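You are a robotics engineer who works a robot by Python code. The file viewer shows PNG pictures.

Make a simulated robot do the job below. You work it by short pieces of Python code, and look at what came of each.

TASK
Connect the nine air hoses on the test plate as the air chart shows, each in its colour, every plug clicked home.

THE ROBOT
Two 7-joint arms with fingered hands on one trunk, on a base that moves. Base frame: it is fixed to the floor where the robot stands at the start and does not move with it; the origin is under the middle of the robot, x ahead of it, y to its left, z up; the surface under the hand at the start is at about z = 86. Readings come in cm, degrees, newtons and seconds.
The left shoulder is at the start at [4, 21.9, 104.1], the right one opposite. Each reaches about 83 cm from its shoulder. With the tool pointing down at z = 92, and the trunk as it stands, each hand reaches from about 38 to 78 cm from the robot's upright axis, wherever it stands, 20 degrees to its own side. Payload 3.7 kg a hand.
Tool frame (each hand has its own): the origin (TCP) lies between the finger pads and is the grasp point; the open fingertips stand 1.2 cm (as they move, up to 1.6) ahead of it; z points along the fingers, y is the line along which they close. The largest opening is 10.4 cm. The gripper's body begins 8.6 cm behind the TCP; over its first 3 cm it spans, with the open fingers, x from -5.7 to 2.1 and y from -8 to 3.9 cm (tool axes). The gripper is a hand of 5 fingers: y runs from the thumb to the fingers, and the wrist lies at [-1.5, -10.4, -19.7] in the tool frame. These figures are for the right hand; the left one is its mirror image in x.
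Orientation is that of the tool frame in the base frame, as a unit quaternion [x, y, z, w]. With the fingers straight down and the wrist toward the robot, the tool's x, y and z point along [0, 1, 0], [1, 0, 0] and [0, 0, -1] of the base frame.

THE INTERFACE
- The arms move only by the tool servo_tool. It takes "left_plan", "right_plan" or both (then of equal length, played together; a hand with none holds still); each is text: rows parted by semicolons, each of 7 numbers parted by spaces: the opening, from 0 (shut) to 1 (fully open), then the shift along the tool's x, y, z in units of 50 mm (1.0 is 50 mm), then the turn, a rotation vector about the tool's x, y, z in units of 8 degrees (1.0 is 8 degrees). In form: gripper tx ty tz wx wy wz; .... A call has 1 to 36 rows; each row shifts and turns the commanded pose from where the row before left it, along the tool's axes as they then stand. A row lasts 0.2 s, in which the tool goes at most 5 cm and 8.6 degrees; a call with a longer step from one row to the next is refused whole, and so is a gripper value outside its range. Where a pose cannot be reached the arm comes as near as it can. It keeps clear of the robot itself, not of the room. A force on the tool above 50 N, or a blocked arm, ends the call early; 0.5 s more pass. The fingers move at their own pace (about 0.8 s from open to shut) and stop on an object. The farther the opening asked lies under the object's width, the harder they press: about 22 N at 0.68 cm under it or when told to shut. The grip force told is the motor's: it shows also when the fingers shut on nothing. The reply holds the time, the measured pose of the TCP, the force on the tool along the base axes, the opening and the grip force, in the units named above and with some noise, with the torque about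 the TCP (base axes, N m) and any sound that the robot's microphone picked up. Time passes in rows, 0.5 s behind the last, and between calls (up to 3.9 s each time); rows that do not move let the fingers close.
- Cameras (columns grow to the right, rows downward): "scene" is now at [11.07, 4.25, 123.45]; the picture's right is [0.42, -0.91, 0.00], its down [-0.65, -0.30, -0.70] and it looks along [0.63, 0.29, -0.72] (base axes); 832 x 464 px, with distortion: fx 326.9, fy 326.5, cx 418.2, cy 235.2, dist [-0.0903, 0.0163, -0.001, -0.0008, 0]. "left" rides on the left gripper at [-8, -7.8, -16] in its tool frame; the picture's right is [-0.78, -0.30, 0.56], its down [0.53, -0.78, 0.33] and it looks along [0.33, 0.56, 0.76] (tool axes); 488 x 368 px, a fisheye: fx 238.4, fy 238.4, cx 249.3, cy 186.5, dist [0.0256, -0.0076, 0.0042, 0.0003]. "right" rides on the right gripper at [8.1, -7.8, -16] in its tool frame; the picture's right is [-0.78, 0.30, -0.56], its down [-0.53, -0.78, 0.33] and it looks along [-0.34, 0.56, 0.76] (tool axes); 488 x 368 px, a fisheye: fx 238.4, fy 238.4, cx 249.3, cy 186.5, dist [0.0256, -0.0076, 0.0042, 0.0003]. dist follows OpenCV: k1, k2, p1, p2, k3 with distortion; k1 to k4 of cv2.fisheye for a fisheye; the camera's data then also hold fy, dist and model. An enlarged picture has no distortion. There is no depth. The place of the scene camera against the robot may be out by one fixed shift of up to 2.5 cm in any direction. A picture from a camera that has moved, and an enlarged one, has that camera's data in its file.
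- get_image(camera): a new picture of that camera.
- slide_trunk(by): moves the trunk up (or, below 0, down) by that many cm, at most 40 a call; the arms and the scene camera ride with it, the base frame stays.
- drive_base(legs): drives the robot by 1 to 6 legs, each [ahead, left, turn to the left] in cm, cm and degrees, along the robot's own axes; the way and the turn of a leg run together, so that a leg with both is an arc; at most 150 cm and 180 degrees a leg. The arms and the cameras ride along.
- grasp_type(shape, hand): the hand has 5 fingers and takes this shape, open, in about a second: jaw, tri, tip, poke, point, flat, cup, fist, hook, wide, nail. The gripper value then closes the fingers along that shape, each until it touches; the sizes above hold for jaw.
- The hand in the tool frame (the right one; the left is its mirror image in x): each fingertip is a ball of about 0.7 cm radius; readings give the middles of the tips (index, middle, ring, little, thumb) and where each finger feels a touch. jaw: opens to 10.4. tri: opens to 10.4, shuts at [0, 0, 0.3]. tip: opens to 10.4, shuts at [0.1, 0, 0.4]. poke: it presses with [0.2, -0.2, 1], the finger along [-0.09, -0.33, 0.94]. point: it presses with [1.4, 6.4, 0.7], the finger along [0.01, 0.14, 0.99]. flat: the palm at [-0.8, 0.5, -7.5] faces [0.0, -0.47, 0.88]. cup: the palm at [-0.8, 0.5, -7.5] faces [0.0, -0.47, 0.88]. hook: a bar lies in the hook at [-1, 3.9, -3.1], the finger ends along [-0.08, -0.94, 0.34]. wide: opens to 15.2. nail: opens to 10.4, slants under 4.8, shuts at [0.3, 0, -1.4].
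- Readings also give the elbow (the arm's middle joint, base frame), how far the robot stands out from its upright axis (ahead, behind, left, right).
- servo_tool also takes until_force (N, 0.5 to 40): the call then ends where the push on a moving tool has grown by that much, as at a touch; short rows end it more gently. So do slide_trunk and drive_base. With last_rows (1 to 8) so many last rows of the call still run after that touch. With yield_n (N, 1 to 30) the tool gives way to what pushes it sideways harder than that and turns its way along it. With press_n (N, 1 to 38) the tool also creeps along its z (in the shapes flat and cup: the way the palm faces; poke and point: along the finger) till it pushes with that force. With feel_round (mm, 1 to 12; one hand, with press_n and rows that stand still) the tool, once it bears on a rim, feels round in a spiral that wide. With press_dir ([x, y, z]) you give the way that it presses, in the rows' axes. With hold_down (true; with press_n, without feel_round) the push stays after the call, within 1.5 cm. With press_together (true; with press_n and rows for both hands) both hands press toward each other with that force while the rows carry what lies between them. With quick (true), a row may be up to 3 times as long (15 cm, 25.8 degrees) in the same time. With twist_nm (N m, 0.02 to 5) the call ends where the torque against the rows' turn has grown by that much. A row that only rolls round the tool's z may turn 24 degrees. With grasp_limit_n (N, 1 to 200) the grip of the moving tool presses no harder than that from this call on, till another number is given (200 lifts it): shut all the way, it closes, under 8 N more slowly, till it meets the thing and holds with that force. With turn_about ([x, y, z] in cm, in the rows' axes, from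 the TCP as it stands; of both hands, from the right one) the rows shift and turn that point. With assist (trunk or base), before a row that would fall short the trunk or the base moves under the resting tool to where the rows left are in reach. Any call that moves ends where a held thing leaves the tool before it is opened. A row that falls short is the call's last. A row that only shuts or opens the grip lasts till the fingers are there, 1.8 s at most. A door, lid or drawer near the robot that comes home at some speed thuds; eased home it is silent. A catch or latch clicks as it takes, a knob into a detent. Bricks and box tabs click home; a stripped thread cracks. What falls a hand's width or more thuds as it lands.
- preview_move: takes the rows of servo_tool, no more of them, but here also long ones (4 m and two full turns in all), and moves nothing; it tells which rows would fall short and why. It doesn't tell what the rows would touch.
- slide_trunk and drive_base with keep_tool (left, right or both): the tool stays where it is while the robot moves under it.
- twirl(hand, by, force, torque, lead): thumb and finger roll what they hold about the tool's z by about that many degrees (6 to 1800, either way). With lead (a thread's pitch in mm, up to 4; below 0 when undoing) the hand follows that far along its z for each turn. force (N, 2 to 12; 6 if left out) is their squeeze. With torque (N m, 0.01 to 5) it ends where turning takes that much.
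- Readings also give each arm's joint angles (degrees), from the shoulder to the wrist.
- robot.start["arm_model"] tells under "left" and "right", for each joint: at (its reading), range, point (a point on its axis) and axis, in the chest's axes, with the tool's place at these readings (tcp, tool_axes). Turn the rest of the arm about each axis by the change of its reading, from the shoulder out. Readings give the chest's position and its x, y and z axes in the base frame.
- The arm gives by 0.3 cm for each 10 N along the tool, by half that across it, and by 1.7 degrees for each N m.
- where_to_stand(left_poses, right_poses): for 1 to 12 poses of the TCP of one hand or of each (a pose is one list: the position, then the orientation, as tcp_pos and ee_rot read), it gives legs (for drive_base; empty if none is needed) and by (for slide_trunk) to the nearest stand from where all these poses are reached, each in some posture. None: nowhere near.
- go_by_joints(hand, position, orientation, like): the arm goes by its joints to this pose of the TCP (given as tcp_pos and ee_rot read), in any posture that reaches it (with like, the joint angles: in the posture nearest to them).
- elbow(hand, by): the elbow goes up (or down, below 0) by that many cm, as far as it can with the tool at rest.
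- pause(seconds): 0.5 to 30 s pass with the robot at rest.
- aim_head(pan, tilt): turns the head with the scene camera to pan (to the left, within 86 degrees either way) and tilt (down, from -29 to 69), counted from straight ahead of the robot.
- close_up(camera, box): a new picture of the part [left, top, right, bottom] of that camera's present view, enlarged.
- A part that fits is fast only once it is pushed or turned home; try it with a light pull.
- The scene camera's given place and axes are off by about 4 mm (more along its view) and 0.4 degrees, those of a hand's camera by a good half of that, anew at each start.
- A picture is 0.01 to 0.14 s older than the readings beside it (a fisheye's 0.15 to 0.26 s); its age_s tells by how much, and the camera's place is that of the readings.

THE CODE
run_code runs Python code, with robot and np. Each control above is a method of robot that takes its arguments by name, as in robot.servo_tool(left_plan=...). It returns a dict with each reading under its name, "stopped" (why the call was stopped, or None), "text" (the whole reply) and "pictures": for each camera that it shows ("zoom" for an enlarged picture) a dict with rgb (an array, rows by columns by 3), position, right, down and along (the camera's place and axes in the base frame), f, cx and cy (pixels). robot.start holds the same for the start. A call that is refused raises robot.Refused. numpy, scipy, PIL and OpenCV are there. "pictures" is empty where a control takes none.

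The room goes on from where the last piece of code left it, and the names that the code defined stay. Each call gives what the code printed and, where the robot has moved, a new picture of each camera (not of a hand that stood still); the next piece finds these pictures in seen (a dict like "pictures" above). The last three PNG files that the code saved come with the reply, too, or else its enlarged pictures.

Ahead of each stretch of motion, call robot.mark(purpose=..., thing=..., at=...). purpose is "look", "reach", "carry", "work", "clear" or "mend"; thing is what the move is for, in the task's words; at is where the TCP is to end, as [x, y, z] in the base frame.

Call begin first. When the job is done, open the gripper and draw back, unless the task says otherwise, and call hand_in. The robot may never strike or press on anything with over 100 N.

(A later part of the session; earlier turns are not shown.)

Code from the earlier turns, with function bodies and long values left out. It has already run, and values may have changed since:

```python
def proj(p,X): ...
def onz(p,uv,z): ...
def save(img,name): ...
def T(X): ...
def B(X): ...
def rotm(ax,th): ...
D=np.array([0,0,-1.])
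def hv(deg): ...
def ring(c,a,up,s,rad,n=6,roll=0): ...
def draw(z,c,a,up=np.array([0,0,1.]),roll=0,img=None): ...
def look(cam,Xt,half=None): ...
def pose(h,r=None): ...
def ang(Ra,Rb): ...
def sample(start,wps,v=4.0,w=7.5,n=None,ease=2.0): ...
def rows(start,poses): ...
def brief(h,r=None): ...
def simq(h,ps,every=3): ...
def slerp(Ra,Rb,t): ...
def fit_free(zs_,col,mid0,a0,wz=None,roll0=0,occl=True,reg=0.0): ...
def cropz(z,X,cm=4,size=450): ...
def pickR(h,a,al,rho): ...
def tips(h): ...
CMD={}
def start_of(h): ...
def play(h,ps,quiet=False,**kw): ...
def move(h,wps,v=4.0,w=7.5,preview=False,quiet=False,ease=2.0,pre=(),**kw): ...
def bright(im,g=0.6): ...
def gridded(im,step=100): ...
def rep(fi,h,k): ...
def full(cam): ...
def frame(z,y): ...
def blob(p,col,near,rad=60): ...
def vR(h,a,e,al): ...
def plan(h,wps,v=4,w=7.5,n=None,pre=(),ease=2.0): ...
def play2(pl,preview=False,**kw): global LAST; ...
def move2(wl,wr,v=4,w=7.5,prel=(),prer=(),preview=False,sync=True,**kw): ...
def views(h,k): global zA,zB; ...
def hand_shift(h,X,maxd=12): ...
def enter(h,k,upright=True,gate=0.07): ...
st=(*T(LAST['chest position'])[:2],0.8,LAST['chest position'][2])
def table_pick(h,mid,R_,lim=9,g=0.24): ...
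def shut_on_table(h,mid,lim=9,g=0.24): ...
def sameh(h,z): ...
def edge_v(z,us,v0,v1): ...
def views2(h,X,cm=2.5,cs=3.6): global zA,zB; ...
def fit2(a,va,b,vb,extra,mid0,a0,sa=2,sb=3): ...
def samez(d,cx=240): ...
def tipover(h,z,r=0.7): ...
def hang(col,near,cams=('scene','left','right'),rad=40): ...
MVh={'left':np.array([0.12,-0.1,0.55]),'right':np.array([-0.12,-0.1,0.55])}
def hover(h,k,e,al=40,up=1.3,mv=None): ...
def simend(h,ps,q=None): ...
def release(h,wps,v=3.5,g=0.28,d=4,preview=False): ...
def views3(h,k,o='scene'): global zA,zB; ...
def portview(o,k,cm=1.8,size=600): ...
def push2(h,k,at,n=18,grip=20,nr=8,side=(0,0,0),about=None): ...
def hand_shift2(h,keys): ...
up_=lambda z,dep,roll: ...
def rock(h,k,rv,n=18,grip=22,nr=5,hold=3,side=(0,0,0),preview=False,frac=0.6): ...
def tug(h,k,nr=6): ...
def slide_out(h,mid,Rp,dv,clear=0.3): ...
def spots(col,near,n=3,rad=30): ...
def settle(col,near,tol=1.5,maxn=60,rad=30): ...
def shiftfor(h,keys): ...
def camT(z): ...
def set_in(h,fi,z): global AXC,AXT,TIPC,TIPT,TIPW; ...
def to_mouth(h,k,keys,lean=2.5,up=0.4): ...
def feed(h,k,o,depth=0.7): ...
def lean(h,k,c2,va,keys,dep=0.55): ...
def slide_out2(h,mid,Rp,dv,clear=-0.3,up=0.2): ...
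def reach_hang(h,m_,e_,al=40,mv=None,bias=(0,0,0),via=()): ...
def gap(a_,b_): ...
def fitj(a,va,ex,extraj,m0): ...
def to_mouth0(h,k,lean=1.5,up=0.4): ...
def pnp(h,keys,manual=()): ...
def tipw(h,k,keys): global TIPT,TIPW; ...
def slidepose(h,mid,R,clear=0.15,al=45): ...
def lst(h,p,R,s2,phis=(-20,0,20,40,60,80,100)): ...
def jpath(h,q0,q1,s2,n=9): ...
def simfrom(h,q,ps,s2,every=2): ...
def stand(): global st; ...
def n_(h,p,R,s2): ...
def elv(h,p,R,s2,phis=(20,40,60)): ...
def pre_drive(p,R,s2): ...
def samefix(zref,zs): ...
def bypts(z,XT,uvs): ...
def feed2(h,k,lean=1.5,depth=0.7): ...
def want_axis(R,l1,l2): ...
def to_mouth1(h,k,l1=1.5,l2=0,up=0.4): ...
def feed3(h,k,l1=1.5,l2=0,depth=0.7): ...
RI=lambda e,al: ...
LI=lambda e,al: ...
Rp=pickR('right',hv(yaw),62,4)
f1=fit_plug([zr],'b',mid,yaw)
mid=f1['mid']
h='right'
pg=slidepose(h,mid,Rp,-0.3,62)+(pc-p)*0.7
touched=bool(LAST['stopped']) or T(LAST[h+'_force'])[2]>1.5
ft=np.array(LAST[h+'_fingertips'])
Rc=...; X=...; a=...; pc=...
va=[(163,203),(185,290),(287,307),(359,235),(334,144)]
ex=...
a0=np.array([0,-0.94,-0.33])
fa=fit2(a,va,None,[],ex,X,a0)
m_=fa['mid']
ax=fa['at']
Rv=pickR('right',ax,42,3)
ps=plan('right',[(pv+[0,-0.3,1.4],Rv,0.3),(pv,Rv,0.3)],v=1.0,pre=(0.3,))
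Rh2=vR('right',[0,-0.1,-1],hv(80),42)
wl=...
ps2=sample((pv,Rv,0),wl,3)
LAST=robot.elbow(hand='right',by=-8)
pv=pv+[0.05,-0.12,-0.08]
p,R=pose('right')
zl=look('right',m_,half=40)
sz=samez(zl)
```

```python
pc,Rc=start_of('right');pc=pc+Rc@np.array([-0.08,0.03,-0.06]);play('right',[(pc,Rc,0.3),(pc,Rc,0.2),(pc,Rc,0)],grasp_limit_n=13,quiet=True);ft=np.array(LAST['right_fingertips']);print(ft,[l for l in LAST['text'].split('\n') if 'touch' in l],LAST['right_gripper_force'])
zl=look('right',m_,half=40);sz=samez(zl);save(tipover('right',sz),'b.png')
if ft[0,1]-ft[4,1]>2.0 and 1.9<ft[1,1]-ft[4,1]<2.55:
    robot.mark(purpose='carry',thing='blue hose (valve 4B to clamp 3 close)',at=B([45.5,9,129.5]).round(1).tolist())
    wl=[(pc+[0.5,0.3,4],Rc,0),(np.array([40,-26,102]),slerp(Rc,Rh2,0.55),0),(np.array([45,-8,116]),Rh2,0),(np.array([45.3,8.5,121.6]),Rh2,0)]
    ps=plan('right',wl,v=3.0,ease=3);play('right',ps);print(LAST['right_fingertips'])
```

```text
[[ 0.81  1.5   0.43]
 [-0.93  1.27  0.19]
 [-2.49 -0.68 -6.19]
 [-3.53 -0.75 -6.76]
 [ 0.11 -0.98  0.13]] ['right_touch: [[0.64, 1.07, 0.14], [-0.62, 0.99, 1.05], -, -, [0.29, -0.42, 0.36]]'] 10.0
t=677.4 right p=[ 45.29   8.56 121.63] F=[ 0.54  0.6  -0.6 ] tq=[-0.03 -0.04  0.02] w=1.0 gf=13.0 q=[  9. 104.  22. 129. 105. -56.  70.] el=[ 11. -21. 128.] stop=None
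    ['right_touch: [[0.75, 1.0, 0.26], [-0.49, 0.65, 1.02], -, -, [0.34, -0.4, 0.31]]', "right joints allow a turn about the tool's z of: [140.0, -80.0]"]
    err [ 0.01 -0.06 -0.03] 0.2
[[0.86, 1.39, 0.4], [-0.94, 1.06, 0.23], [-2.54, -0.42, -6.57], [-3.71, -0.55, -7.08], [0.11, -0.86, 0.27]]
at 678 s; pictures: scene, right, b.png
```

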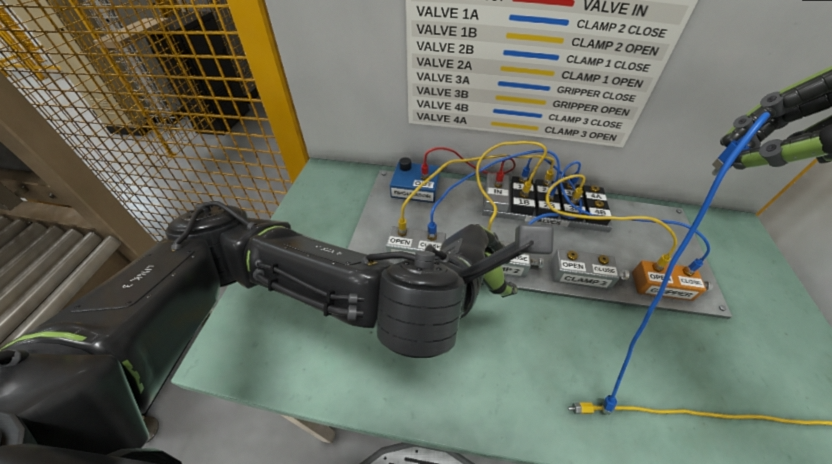

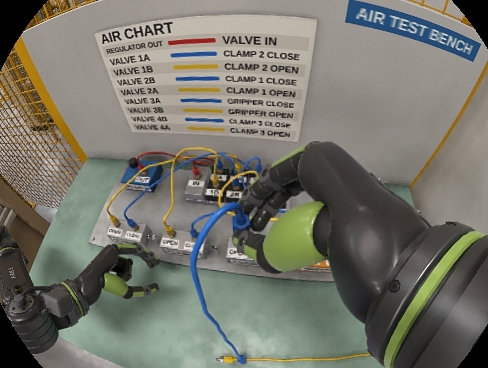

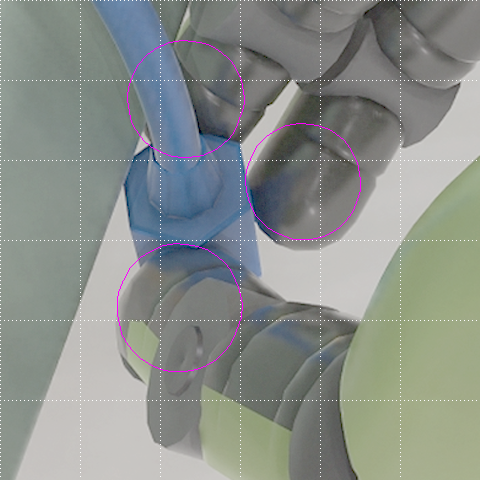

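```python
z1=look('scene',[31.5,9,87],half=45);z3=look('right',[31.5,9,87],half=22)
save(np.hstack([cropz(z1,B([31.5,9,87.5]),5,500)['rgb'],cropz(z3,B([31.5,9,87.5]),5,500)['rgb']]),'a.png')
f=fit_free([z1,z3],'b',[31.3,9,88],[-0.6,0,-0.8]);print(f['mid'],f['at'])
```

```text
[32.14  8.53 88.79] [-0.32 -0.19 -0.93]
at 678 s; pictures: a.png
```

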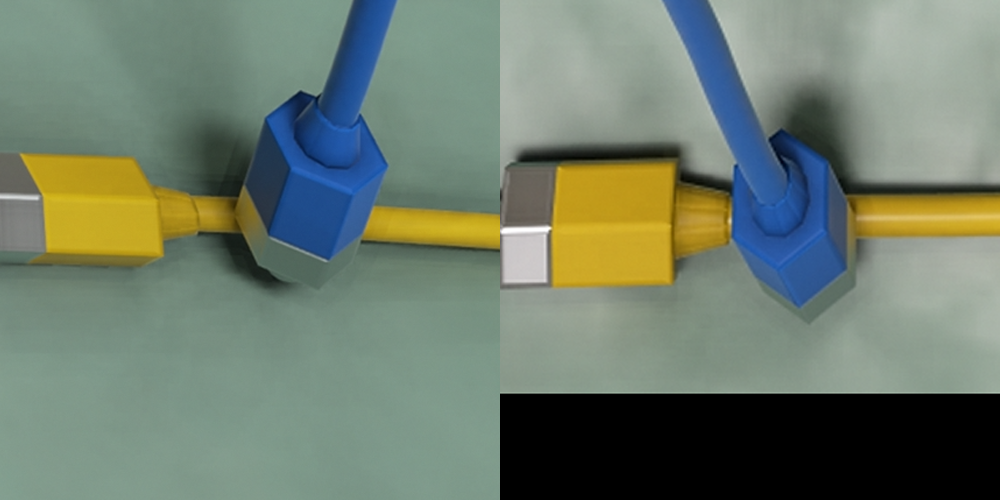

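```python
pc,Rc=start_of('right');play('right',[(pc+[0,0,0.12*(i+1)],Rc,0) for i in range(7)])
print([tuple(int(v) for v in blob(full('scene'),'b',[40,12,88],90)) for j in range(4)])
```

```text
t=680.3 right p=[ 45.27   8.49 122.43] F=[ 0.12  0.08 -0.9 ] tq=[-0.02 -0.01  0.02] w=1.03 gf=13.1 q=[  9. 105.  23. 128. 107. -56.  70.] el=[ 11. -21. 129.] stop=None
    ['right_touch: [[0.7, 0.98, 0.3], [-0.45, 0.67, 0.93], -, -, [0.14, -0.43, 0.3]]', "right joints allow a turn about the tool's z of: [140.0, -80.0]"]
    err [0.03 0.01 0.01] 0.2
[(610, 402), (610, 402), (610, 402), (610, 402)]
at 680 s; pictures: scene, right
```

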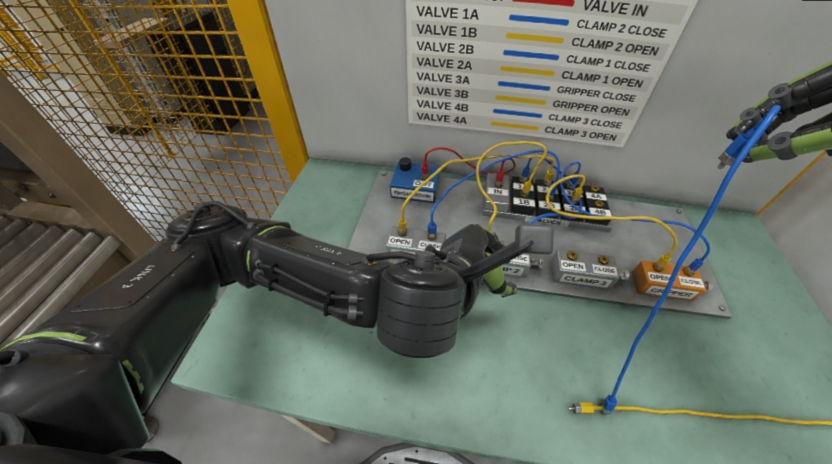

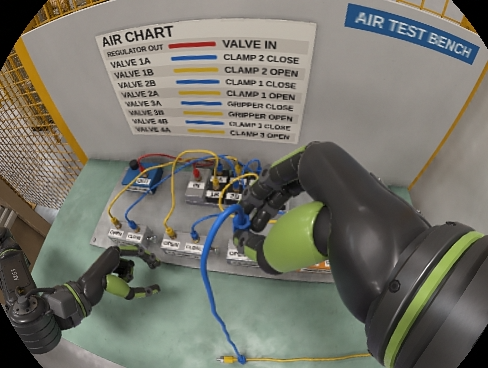

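```python
pc,Rc=start_of('right');play('right',[(pc+[0,0,0.16*(i+1)],Rc,0) for i in range(8)])
print([tuple(int(v) for v in blob(full('scene'),'b',[40,12,88],90)) for j in range(4)])
```

```text
t=682.4 right p=[ 45.25   8.39 123.59] F=[-0.72 -0.46 -0.8 ] tq=[-0.01  0.   -0.02] w=1.0 gf=13.2 q=[  9. 106.  24. 126. 109. -57.  68.] el=[ 11. -20. 130.] stop=None
    ['right_touch: [[0.58, 0.91, 0.31], [-0.5, 0.64, 0.88], -, -, [0.23, -0.39, 0.34]]', "right joints allow a turn about the tool's z of: [140.0, -80.0]"]
    err [0.05 0.11 0.13] 0.2
[(610, 402), (610, 401), (610, 402), (610, 401)]
at 682 s; pictures: scene, right
```

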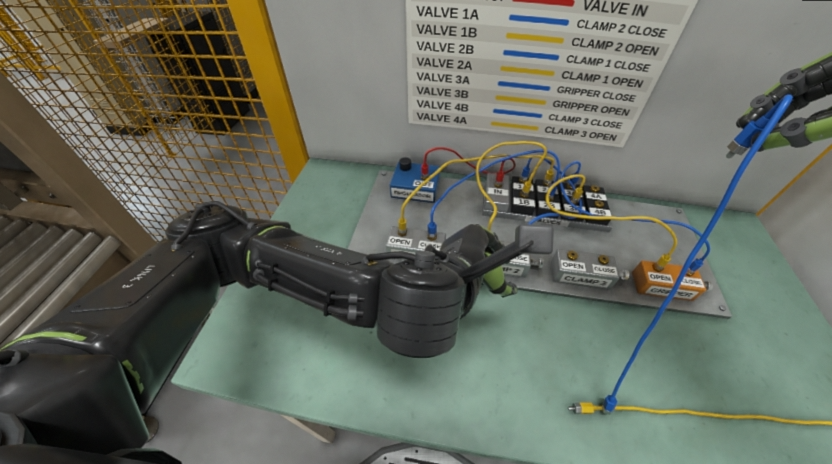

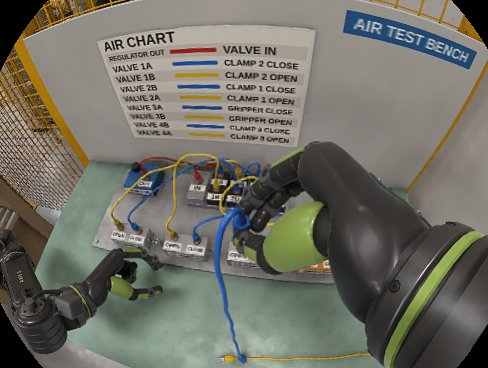

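```python
pc,Rc=start_of('right')
for u_ in (35,37,39):
    ps=sample((pc,Rc,0),[(np.array([u_,5,123.8]),Rc,0),(np.array([u_,5,129.5]),Rc,0)],1.5)
    print(u_,simend('right',ps),robot.preview_move(right_plan='; '.join(rows((pc,Rc),ps)))['text'].split('\n')[0])
    tg=np.array([u_+0.5,10,94]);psl=plan('left',[(tg,LI(-75,40),0.3)],3)
    print('   left',n_('left',tg,LI(-75,40),st),simend('left',psl),robot.preview_move(left_plan='; '.join(rows(start_of('left'),psl)))['text'].split('\n')[0])
```

```text
35 (True, array([ 32.,  92.,  32., 126., 117., -89.,  72.]), 9, array([ 11., -22., 122.])) every row is in reach
   left 0..90 (True, array([  55.,  -10.,  -96.,  114.,    4., -103.,  137.]), 10, array([ 35.,  46., 102.])) every row is in reach
37 (True, array([ 31.,  95.,  28., 125., 117., -84.,  69.]), 10, array([ 10., -22., 124.])) every row is in reach
   left 0..100 (True, array([  56.,   -9.,  -95.,  112.,    5., -100.,  136.]), 10, array([ 36.,  47., 103.])) every row is in reach
39 (True, array([ 28.,  99.,  25., 123., 117., -78.,  66.]), 13, array([ 10., -22., 126.])) every row is in reach
   left 0..100 (True, array([ 57.,  -8., -93., 110.,   7., -97., 134.]), 11, array([ 36.,  48., 103.])) every row is in reach
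at 682 s; pictures: scene
```

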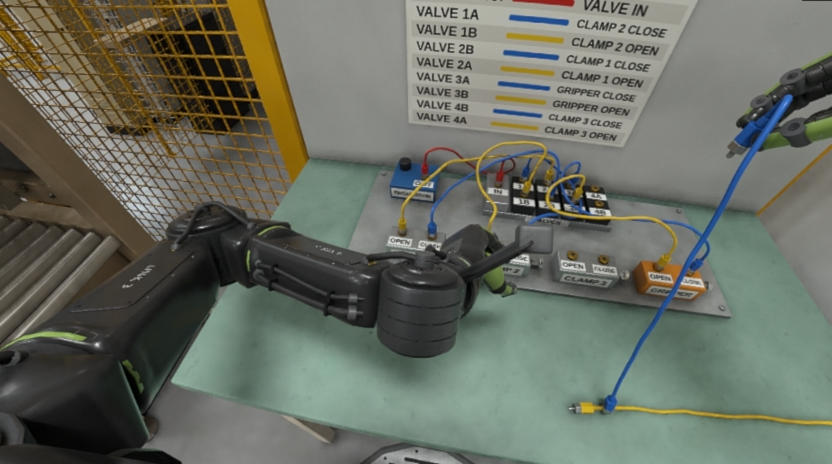

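```python
robot.mark(purpose='carry',thing='blue hose (valve 4B to clamp 3 close)',at=B([34.5,4.5,129.5]).round(1).tolist())
ps=sample((pc,Rc,0),[(np.array([34.5,4.5,123.9]),Rc,0)],1.5,ease=3)+[(np.array([34.5,4.5,z_]),Rc,0) for z_ in (124.15,124.4,124.65,124.9,125.2,125.6,126.3,127.3,128.4,129.2,129.5)]
play('right',ps);print(LAST['right_fingertips'])
print([tuple(int(v) for v in blob(full('scene'),'b',[34,9,93.5],50)) for j in range(8)])
```

```text
t=687.0 right p=[ 34.43   4.58 129.46] F=[ 0.62 -1.37 -0.4 ] tq=[ 0.01 -0.    0.  ] w=0.99 gf=13.7 q=[ 31.  90.  35. 126. 118. -92.  72.] el=[ 12. -22. 122.] stop=None
    ['right_touch: [[0.61, 0.9, 0.32], [-0.53, 0.63, 0.99], -, -, [0.2, -0.34, 0.35]]', "right joints allow a turn about the tool's z of: [130.0, -160.0]"]
    err [ 0.07 -0.08  0.04] 0.3
[[0.85, 1.32, 0.34], [-0.85, 0.9, 0.42], [-2.54, -0.42, -6.57], [-3.71, -0.55, -7.08], [0.05, -0.86, 0.19]]
[(639, 419), (625, 384), (623, 384), (632, 416), (638, 408), (624, 382), (626, 400), (637, 417)]
at 690 s; pictures: scene, right
```

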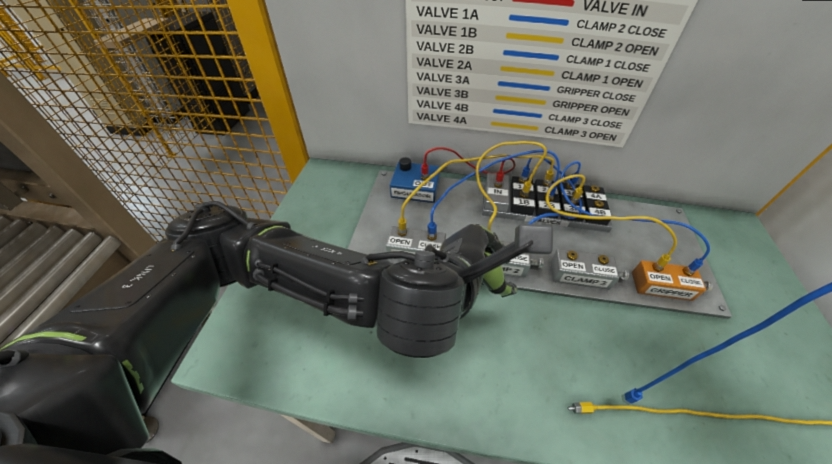

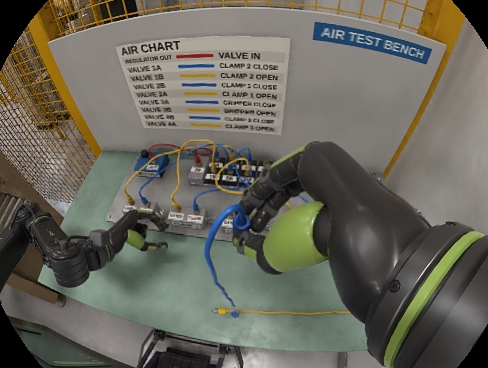

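```python
LAST=robot.pause(seconds=16)
print([tuple(int(v) for v in blob(full('scene'),'b',[33,9,93.5],40)) for j in range(6)])
f,Z=hang('b',[32.5,9.3,93.3],('scene','left','right'),rad=22)
```

```text
[(630, 403), (630, 403), (630, 403), (630, 403), (630, 403), (630, 403)]
[array([630., 403.]), array([413., 367.])]
rough [31.25  8.21 93.69]
mid [31.26  8.01 93.15] axis [ 0.04 -0.03 -1.  ] cost -25.785607787080156
at 710 s; pictures: scene, right, a.png
```

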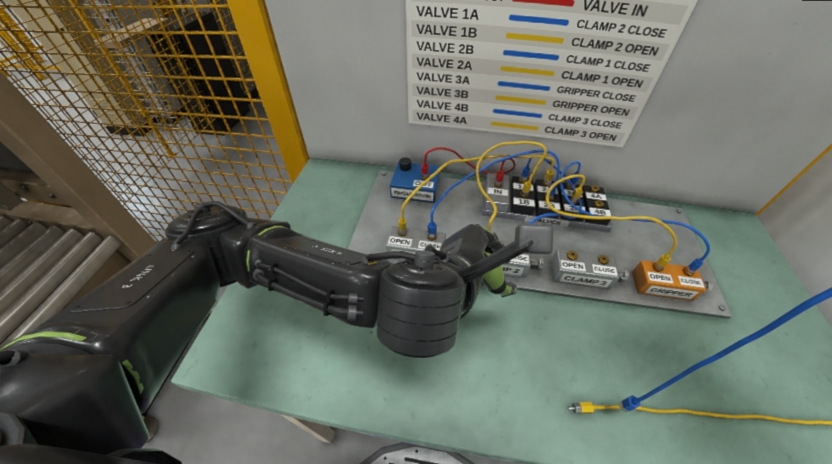

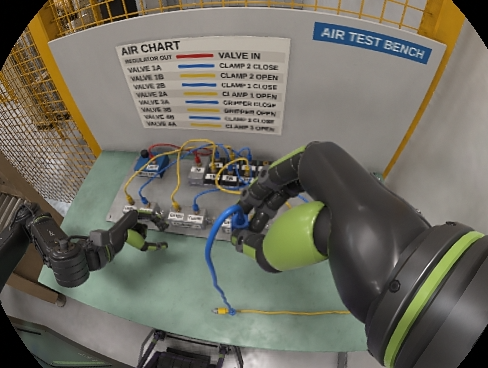

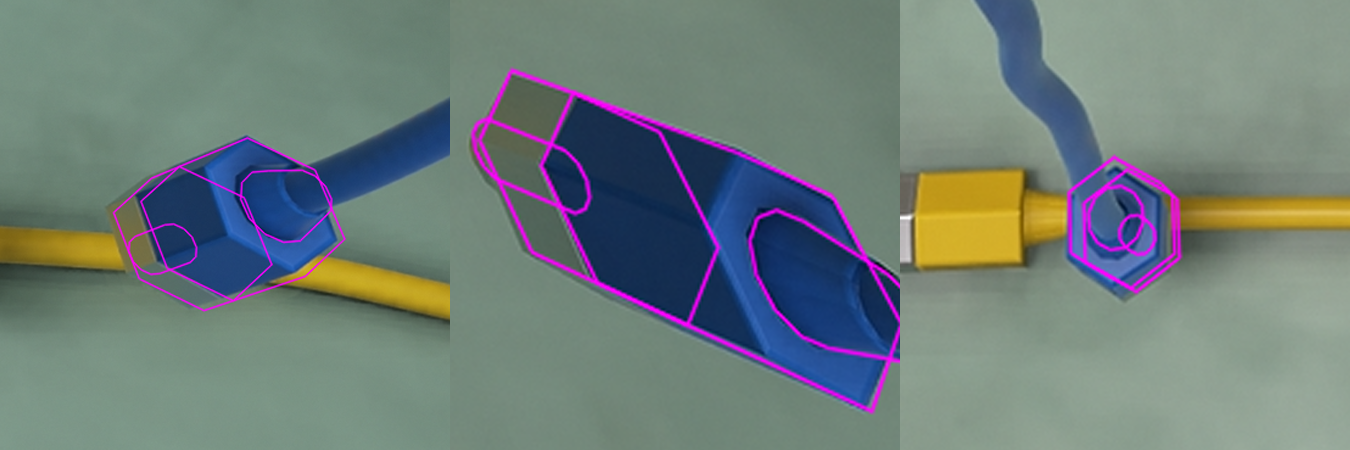

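```python
m_=f['mid']
for e_ in (-70,-78,-85):
    Rg=LI(e_,40);pg=m_-Rg@MVh['left'];psl=plan('left',[(pg-hv(e_)*4+[0,0,.6],Rg,0.3),(pg,Rg,0.3)],2.5)
    print(e_,n_('left',pg,Rg,st),simend('left',psl),robot.preview_move(left_plan='; '.join(rows(start_of('left'),psl)))['text'].split('\n')[0])
```

```text
-70 0..40 (False, array([  64.,  -22., -106.,  110.,   15., -111.,  156.]), 1, array([ 36.,  40., 107.])) left hand would fall short: row 6, 7, 8, 9, 10 (row 6: the arm would meet the robot's body; short by 1.2 cm and 0.0 degrees; no clear posture reaches the last pose from here; it does with the base -10.0 cm ahead and 0.0 to the left; it does with the tool turned by [-6.0, 10.0, -10.0] degrees about the base axes; with assist the robot looks for a place from which the rows are in reach)
-78 -10..70 (True, array([  52.,  -15., -100.,  114.,    2., -106.,  137.]), 1, array([ 34.,  44., 101.])) left hand would fall short: row 7, 8, 9, 10 (row 7: the arm would meet the robot's body; short by 2.0 cm and 1.0 degrees; the last pose is in reach with the trunk moved by -25.0 cm; with assist the robot looks for a place from which the rows are in reach)
-85 -10..90 (True, array([ 54., -11., -99., 116.,   4., -99., 133.]), 6, array([ 35.,  45., 102.])) left hand would fall short: row 8, 9 (row 8: the arm would meet the robot's body; short by 2.0 cm and 1.0 degrees; the last pose is in reach with the trunk moved by -25.0 cm; with assist the robot looks for a place from which the rows are in reach)
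at 710 s; pictures: scene
```

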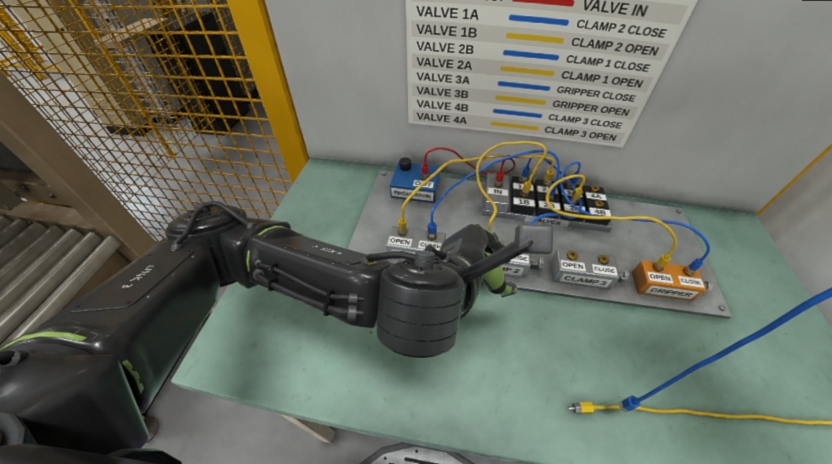

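```python
for d_,e_ in (([0,0,0],-95),([0,0,0],-105),([0,0,0],-115),([4,2,0],-80),([8,2,0],-75)):
    Rg=LI(e_,40);pg=m_+d_-Rg@MVh['left'];psl=plan('left',[(pg-hv(e_)*4+[0,0,.6],Rg,0.3),(pg,Rg,0.3),(pg+[-0.8,-0.8,0],Rg,0.3)],2.5)
    print(d_,e_,n_('left',pg,Rg,st),simend('left',psl),robot.preview_move(left_plan='; '.join(rows(start_of('left'),psl)))['text'].split('\n')[0][:130])
```

```text
[0, 0, 0] -95 -10..110 (True, array([ 56.,  -8., -98., 117.,   8., -89., 127.]), 7, array([ 36.,  47., 102.])) every row is in reach
[0, 0, 0] -105 -10..110 (True, array([ 58.,  -4., -96., 117.,  13., -77., 120.]), 8, array([ 37.,  49., 103.])) every row is in reach
[0, 0, 0] -115 -10..120 (True, array([ 61.,  -0., -95., 116.,  20., -65., 111.]), 9, array([ 38.,  51., 105.])) every row is in reach
[4, 2, 0] -80 -10..100 (True, array([ 55.,  -9., -97., 115.,   4., -99., 134.]), 8, array([ 35.,  47., 102.])) every row is in reach
[8, 2, 0] -75 0..100 (True, array([ 56.,  -9., -94., 110.,   5., -98., 135.]), 10, array([ 36.,  47., 102.])) every row is in reach
at 710 s; pictures: scene
```

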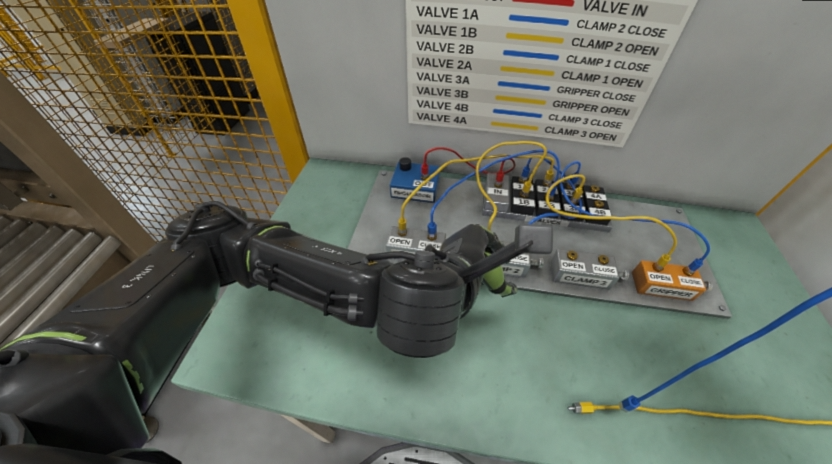

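```python
e=reach_hang('left',m_,-97,mv=np.array([0.08,-0.1,0.6]),via=[(np.array([34.5,17,96]),LI(-90,40),0.3)])
zl=look('left',m_,half=40);sz=samez(zl);save(np.hstack([tipover('left',sz),look('right',m_,half=16)['rgb'][:480,:480]]),'b.png')
```

```text
t=712.7 left p=[31.14  8.37 93.96] F=[0.31 0.03 1.4 ] tq=[-0.01  0.    0.01] w=3.07 gf=0.1 q=[ 52.  -5. -94. 119.   7. -86. 120.] el=[ 35.  49. 101.] stop=None
    ['right_touch: [[0.76, 0.97, 0.48], [-0.32, 0.62, 0.72], -, -, [0.39, -0.4, 0.28]]', "left joints allow a turn about the tool's z of: [360.0, -30.0]"]
    err [ 0.26 -0.05 -0.29] 0.22
[0.26 0.17 0.84]
[281.66 268.16] [289.91 277.48]
at 713 s; pictures: scene, left, b.png
```

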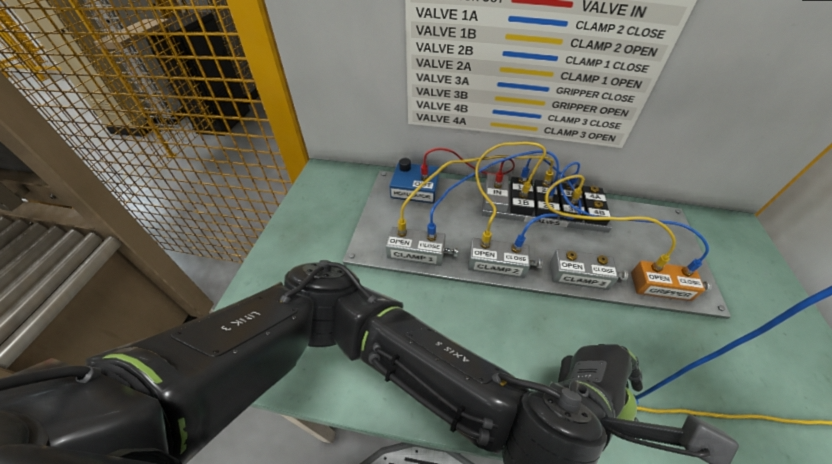

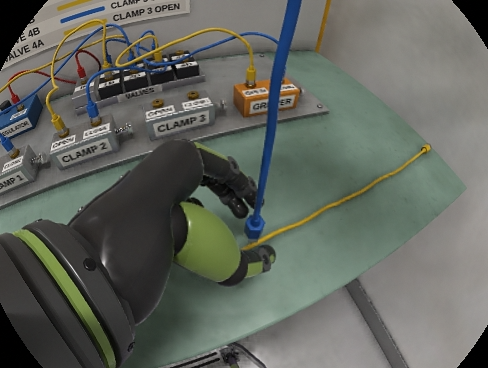

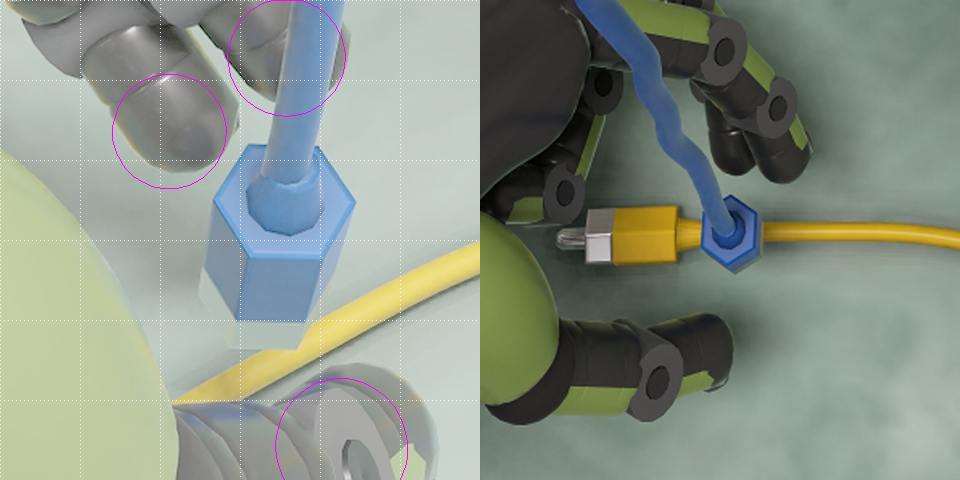

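```python
p,R=pose('left')
fh=fit2(sz,[(212,202),(249,256),(321,257),(356,202),(319,145),(248,146)],None,[],[(sz,-0.78,-1,(238,319),2),(sz,-0.78,-2,(306,322),2),(sz,-0.78,0,(204,266),3),(sz,0,-1,(232,349),3),(sz,0,-2,(298,350),3)],m_,D,sa=1.5);rep(fh,'left','GO')
zr=look('right',m_,half=16)
for t in tips('left'):
    d=t-fh['mid'];s_=d@fh['at'];print(round(s_,2),R.T@(d-s_*fh['at']),proj(zr,B(t)))
print(proj(zr,B(fh['mid'])),proj(zr,B(m_)),proj(sz,B(p+R@np.array([0.04,-0.1,0.62]))),proj(sz,B(fh['mid'])))
```

```text
cost 6.8 axis [ 0.03 -0.02 -1.  ] | tool mid [0.23 0.37 0.75] axis [0.63 0.03 0.78] | tip-port [-24.77  11.22  -0.72]
-0.95 [-0.58  1.94  0.38] [296.22 150.61]
0.21 [ 0.52  1.93 -0.51] [249.16 142.23]
-0.54 [ 0.14 -2.57 -0.  ] [216.79 339.33]
[253.17 229.04] [252.23 238.74] [293.58 276.17] [274.26 249.67]
at 713 s; pictures: 1917_zoom.png
```

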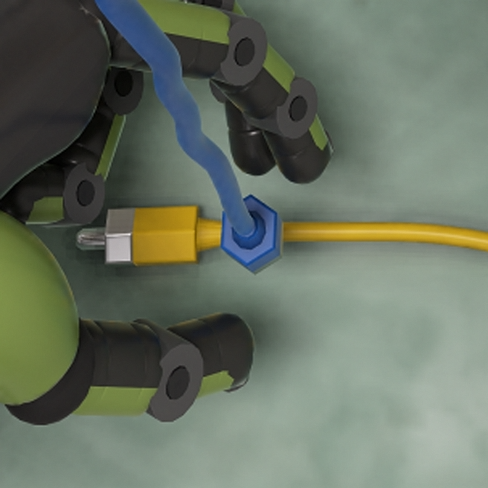

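```python
pc,Rc=start_of('left');q=pc+Rc@np.array([0,0.33,0])+[0,0,-0.18]-hv(-97)*0.08
play('left',[(q,Rc,0.3),(q,Rc,0.3),(q,Rc,0.2),(q,Rc,0),(q,Rc,0)],grasp_limit_n=13);print(LAST['left_fingertips'])
zl=look('left',m_,half=40);sz=samez(zl);save(tipover('left',sz),'b.png')
```

```text
t=715.9 left p=[31.54  8.23 93.83] F=[ 0.27 -0.16 -0.8 ] tq=[0.01 0.01 0.  ] w=0.69 gf=12.9 q=[ 50.  -5. -93. 118.   6. -86. 118.] el=[ 34.  49. 100.] stop=None
    ['left_mean force: [0.2, 0.07, -0.01]', 'left_touch: [[-0.64, 0.38, 0.09], [0.83, 0.7, 0.46], -, -, [0.08, -0.55, 0.25]]', 'right_mean force: [-0.16, 0.1, -0.77]', 'right_touch: [[0.82, 0.9, 0.4], [-0.4, 0.61, 0.72], -, -, [0.31, -0.41, 0.27]]', "left joints allow a turn about the tool's z of: [350.0, -30.0]"]
    err [ 0.2   0.13 -0.34] 0.32
[[-0.92, 0.74, 0.42], [0.86, 1.02, 0.44], [2.36, -0.7, -6.48], [3.6, -0.79, -6.92], [-0.04, -1.07, 0.22]]
at 716 s; pictures: scene, left, b.png
```

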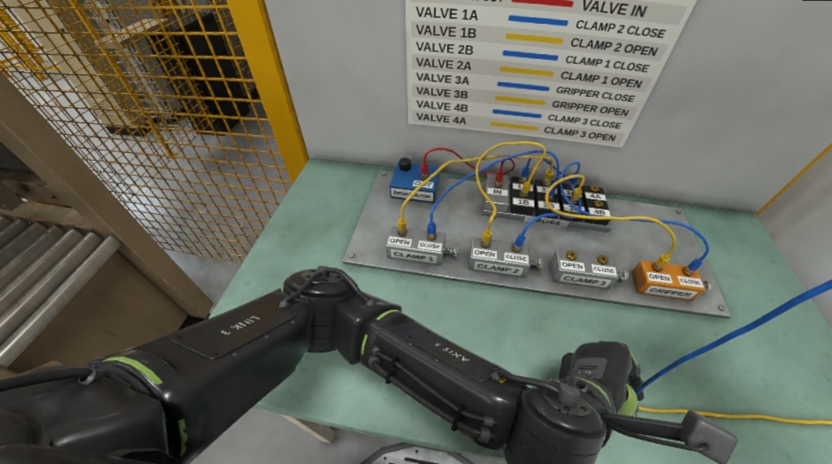

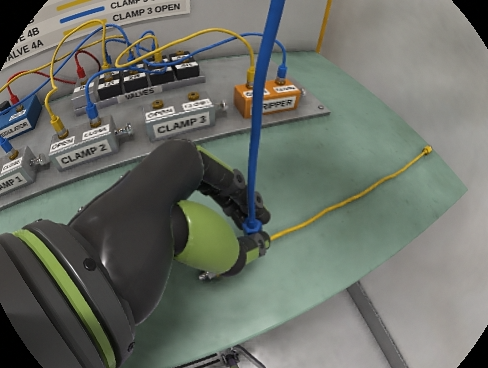

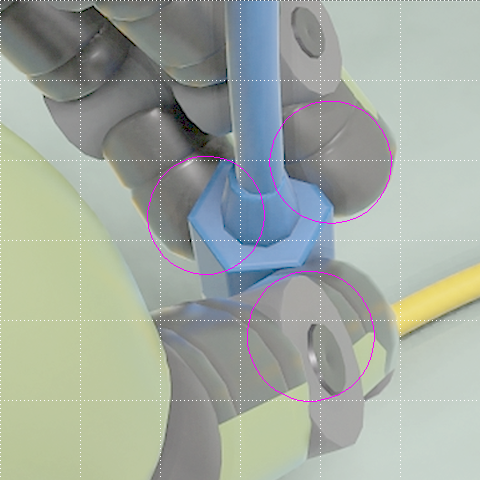

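```python
LAST=robot.pause(seconds=1.5);print(LAST['left_fingertips'],LAST['left_gripper_force'],[l for l in LAST['text'].split('\n') if 'left_touch' in l])
zl=look('left',m_,half=40);sz=samez(zl);save(np.hstack([tipover('left',sz),look('right',m_,half=12)['rgb'][:480,:480]]),'b.png')
```

```text
[[-0.92, 0.74, 0.42], [0.86, 1.02, 0.44], [2.5, -0.46, -6.46], [3.63, -0.63, -7.02], [-0.04, -1.07, 0.22]] 13.3 ['left_touch: [[-0.57, 0.44, 0.04], [0.69, 0.77, 0.4], -, -, [0.12, -0.56, 0.25]]']
at 717 s; pictures: scene, b.png
```

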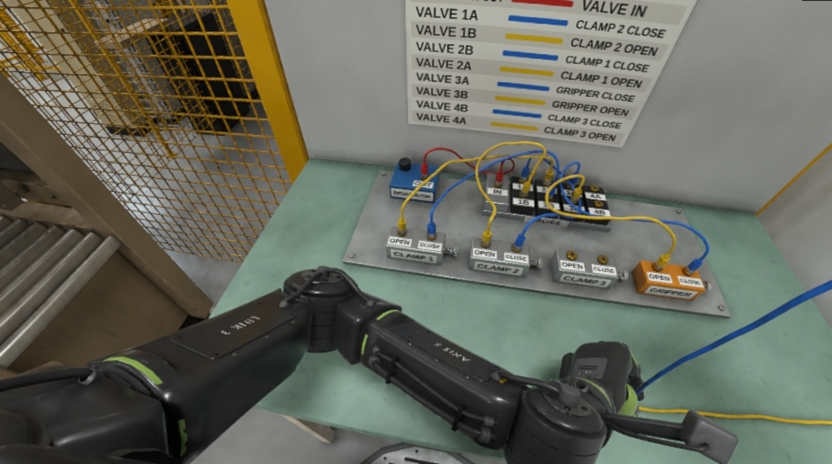

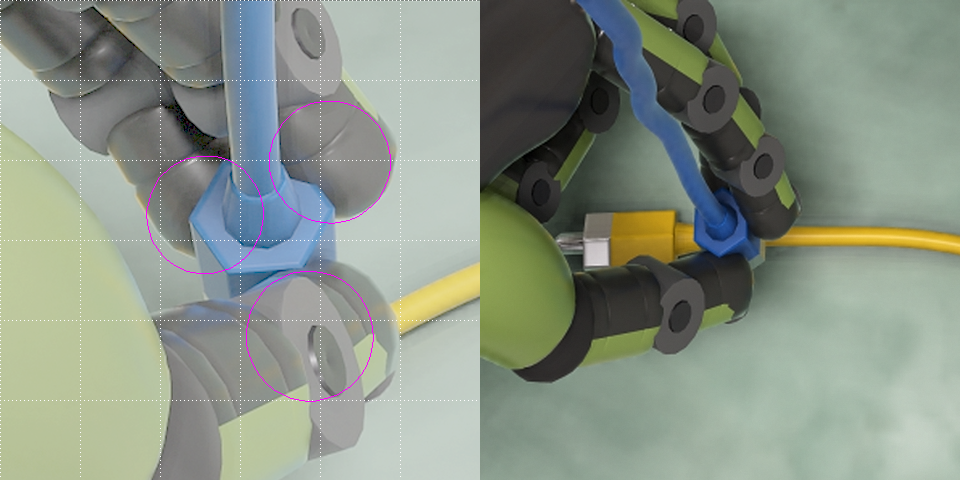

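```python
p,R=pose('left')
fh=fit2(sz,[(190,219),(222,271),(300,266),(335,209),None,(228,162)],None,[],[(sz,None,0,(203,295),3),(sz,None,-3,(335,260),3)],m_,D,sa=1.5);rep(fh,'left','GO')
zr=look('right',m_,half=12);save(np.hstack([draw(sz,fh['c'],fh['a'],fh['up'],fh['roll'],bright(sz['rgb'],.7)),draw(zr,fh['c'],fh['a'],fh['up'],fh['roll'],bright(zr['rgb'],.7))[:480,:480]]),'a.png')
ax=R.T@fh['at'];nn=np.cross([0,1,0],ax);nn/=np.linalg.norm(nn);nn*=np.sign(nn[2]);yy=np.cross(ax,nn);yy*=np.sign(yy[1]);mt=R.T@(fh['mid']-p)
print('corners (outward, y):',[((R.T@(T(c_)-p)-mt)@np.array([nn,yy]).T).round(2).tolist() for c_ in ring(fh['c'],fh['a'],fh['up'],-1.3,.8,6,fh['roll'])])
for nm,t in zip(('index','middle','thumb'),np.array(LAST['left_fingertips'])[[0,1,4]]): print(nm,((t-mt)@np.array([nn,yy,ax]).T).round(2))
```

```text
cost 5.8 axis [-0.16 -0.11 -0.98] | tool mid [ 0.17 -0.24  0.2 ] axis [ 0.53 -0.14  0.83] | tip-port [-25.38  11.25  -0.36]
corners (outward, y): [[-0.77, 0.23], [-0.18, 0.78], [0.58, 0.55], [0.77, -0.23], [0.18, -0.78], [-0.58, -0.55]]
index [ 1.04  0.91 -0.54]
middle [-0.45  1.33  0.39]
thumb [ 0.19 -0.83  0.02]
at 717 s; pictures: a.png
```

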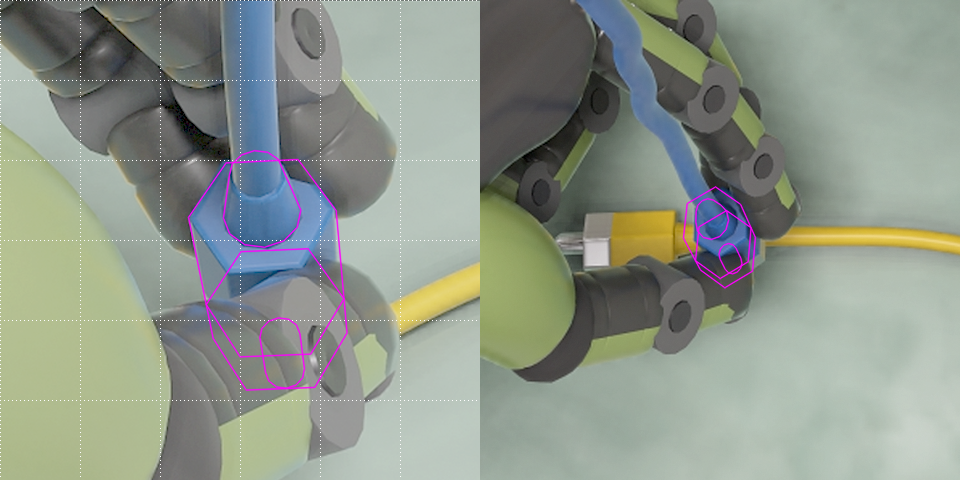

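```python
pr0,Rr0=start_of('right');pl0,Rl0=start_of('left');cen=np.array([31.3,8.05,0])
def turned(t): Q=rotm([0,0,1],np.radians(-28*t));return (Q@(pr0-cen)+cen,Q@Rr0,0)
ts=[0,0,0]+list((1-np.cos(np.linspace(0,np.pi,10)[1:]))/2)
b_=[turned(t) for t in ts];ql=pl0-hv(-97)*0.1
a_=[(pl0,Rl0,0.17),(pl0,Rl0,0.21),(ql,Rl0,0.26)]+[(ql,Rl0,0.28)]*9
pv_=robot.preview_move(right_plan='; '.join(rows((pr0,Rr0),b_)))['text'].split('\n')[0];print(pv_,simend('right',b_))
if 'every row' in pv_:
    robot.mark(purpose='mend',thing='free plug of the blue hose',at=B(ql).round(1).tolist())
    play2({'left':a_,'right':b_});LAST=robot.pause(seconds=3)
    ims=[]
    for i in range(3):
        zl=look('left',m_,half=40);sz=samez(zl);ims.append(tipover('left',sz))
    save(np.hstack(ims),'b.png');print(LAST['right_fingertips'])
```

```text
every row is in reach (True, array([  36.,   99.,   39.,  136.,  113., -100.,  102.]), 8, array([  9., -22., 126.]))
t=721.2 left p=[31.45  8.4  93.81] F=[-0.43 -0.11  0.2 ] tq=[-0.01 -0.01  0.02] w=3.01 gf=0.1 q=[ 50.  -5. -93. 118.   6. -86. 118.] el=[ 34.  49. 100.] stop=None
    ['right_touch: [[0.59, 0.89, 0.36], [-0.49, 0.59, 0.89], -, -, [0.3, -0.53, 0.31]]', "left joints allow a turn about the tool's z of: [350.0, -30.0]", "right joints allow a turn about the tool's z of: [120.0, -190.0]"]
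    err [ 0.3   0.06 -0.32] 0.38
t=721.2 right p=[ 32.24   3.43 129.65] F=[-0.01  0.41 -1.4 ] tq=[-0.   -0.06 -0.01] w=0.68 gf=9.0 q=[  36.   99.   39.  136.  113. -100.  102.] el=[  9. -22. 126.] stop=None
    ['right_touch: [[0.59, 0.89, 0.36], [-0.49, 0.59, 0.89], -, -, [0.3, -0.53, 0.31]]', "left joints allow a turn about the tool's z of: [350.0, -30.0]", "right joints allow a turn about the tool's z of: [120.0, -190.0]"]
    err [ 0.22 -0.02 -0.15] 0.41
[[0.73, 1.23, 0.42], [-0.86, 0.79, 0.31], [-2.54, -0.42, -6.57], [-3.71, -0.55, -7.08], [0.09, -0.99, 0.09]]
at 724 s; pictures: scene, right, left, b.png
```

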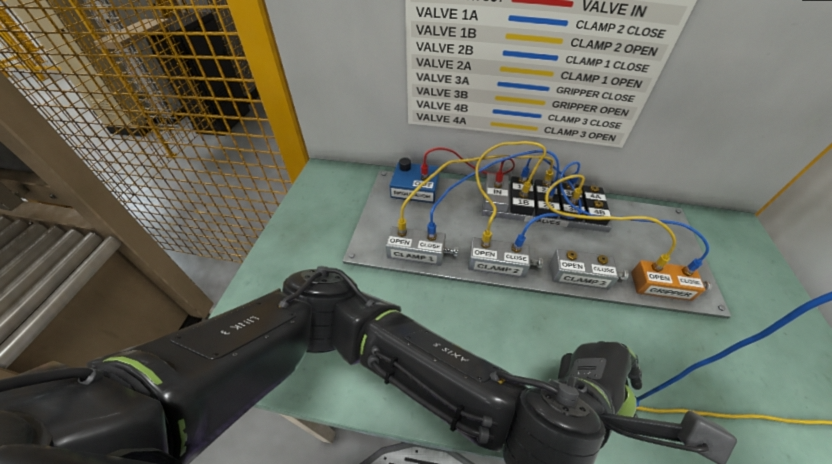

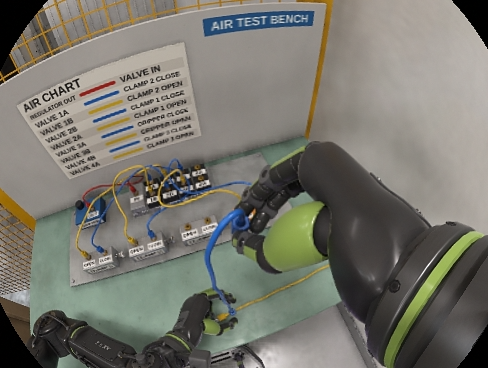

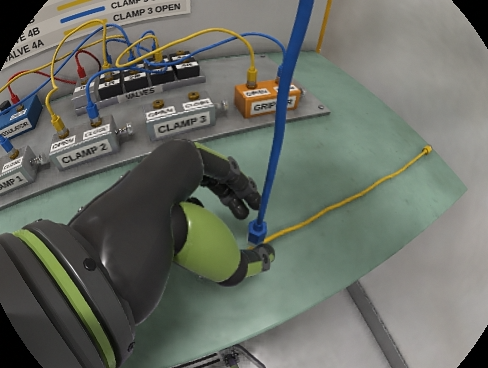

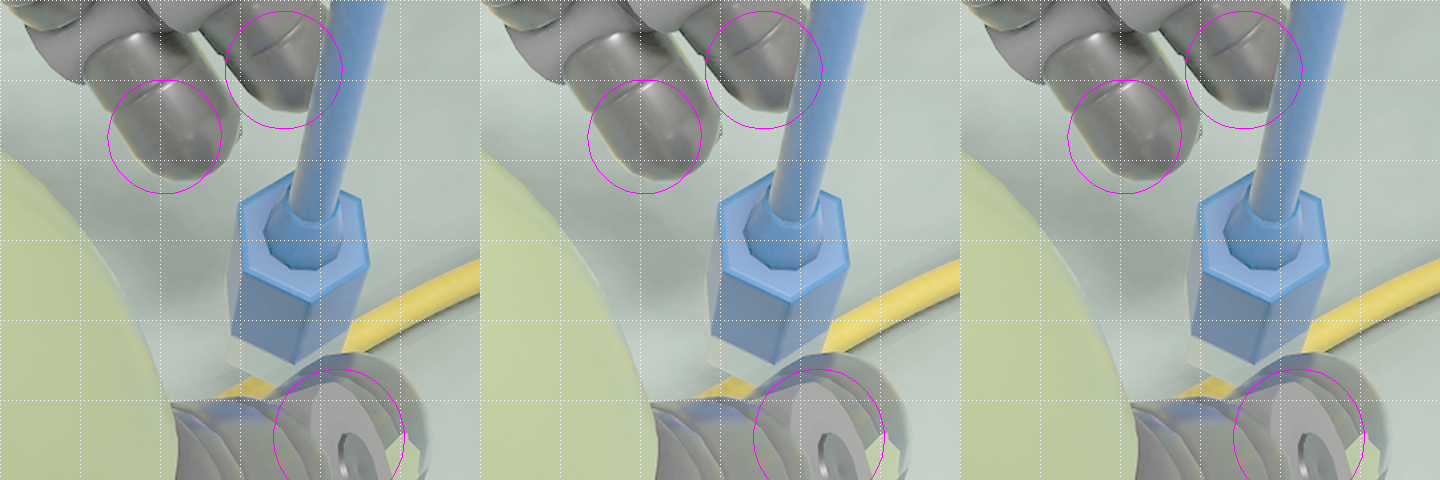

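```python
pc,Rc=start_of('left');q=pc+Rc@np.array([0.17,-0.17,0.03]);pr0,Rr0=start_of('right')
play2({'left':[(q,Rc,0.28),(q,Rc,0.28),(q,Rc,0.2),(q,Rc,0),(q,Rc,0)],'right':[(pr0,Rr0,0)]*5},grasp_limit_n=13);print(LAST['left_fingertips'],LAST['right_fingertips'])
zl=look('left',m_,half=40);sz=samez(zl);p,R=pose('right');save(np.hstack([tipover('left',sz),tipover('right',samez(look('right',p,half=40)))]),'b.png')
```

```text
t=726.7 left p=[31.35  8.45 93.66] F=[ 0.35 -0.28  0.4 ] tq=[0.01 0.02 0.02] w=0.6 gf=12.3 q=[ 50.  -4. -93. 119.   6. -86. 118.] el=[ 34.  49. 100.] stop=None
    ['left_mean force: [0.0, 0.13, 0.06]', 'left_touch: [[-0.87, 0.53, 0.41], [0.56, 0.71, 1.12], -, -, [-0.15, -0.66, 0.4]]', 'right_mean force: [-0.08, -0.11, -0.57]', 'right_touch: [[0.69, 0.85, 0.4], [-0.5, 0.73, 1.15], -, -, [0.25, -0.54, 0.3]]', "left joints allow a turn about the tool's z of: [360.0, -30.0]", "right joints allow a turn about the tool's z of: [120.0, -190.0]"]
    err [ 0.24  0.13 -0.31] 0.38
t=726.7 right p=[ 32.2    3.42 129.6 ] F=[-0.42  0.4   0.4 ] tq=[-0.03 -0.01  0.02] w=0.82 gf=9.4 q=[  36.   99.   39.  136.  113. -100.  102.] el=[  8. -21. 126.] stop=None
    ['left_mean force: [0.0, 0.13, 0.06]', 'left_touch: [[-0.87, 0.53, 0.41], [0.56, 0.71, 1.12], -, -, [-0.15, -0.66, 0.4]]', 'right_mean force: [-0.08, -0.11, -0.57]', 'right_touch: [[0.69, 0.85, 0.4], [-0.5, 0.73, 1.15], -, -, [0.25, -0.54, 0.3]]', "left joints allow a turn about the tool's z of: [360.0, -30.0]", "right joints allow a turn about the tool's z of: [120.0, -190.0]"]
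    err [ 0.26 -0.01 -0.1 ] 0.44
[[-0.84, 0.99, 0.45], [0.98, 0.89, 0.36], [2.49, -0.71, -5.9], [3.58, -0.76, -6.5], [0.01, -1.16, 0.21]] [[0.85, 1.36, 0.45], [-0.88, 0.94, 0.28], [-2.54, -0.42, -6.57], [-3.71, -0.55, -7.08], [0.09, -0.99, 0.09]]
at 727 s; pictures: scene, left, b.png
```

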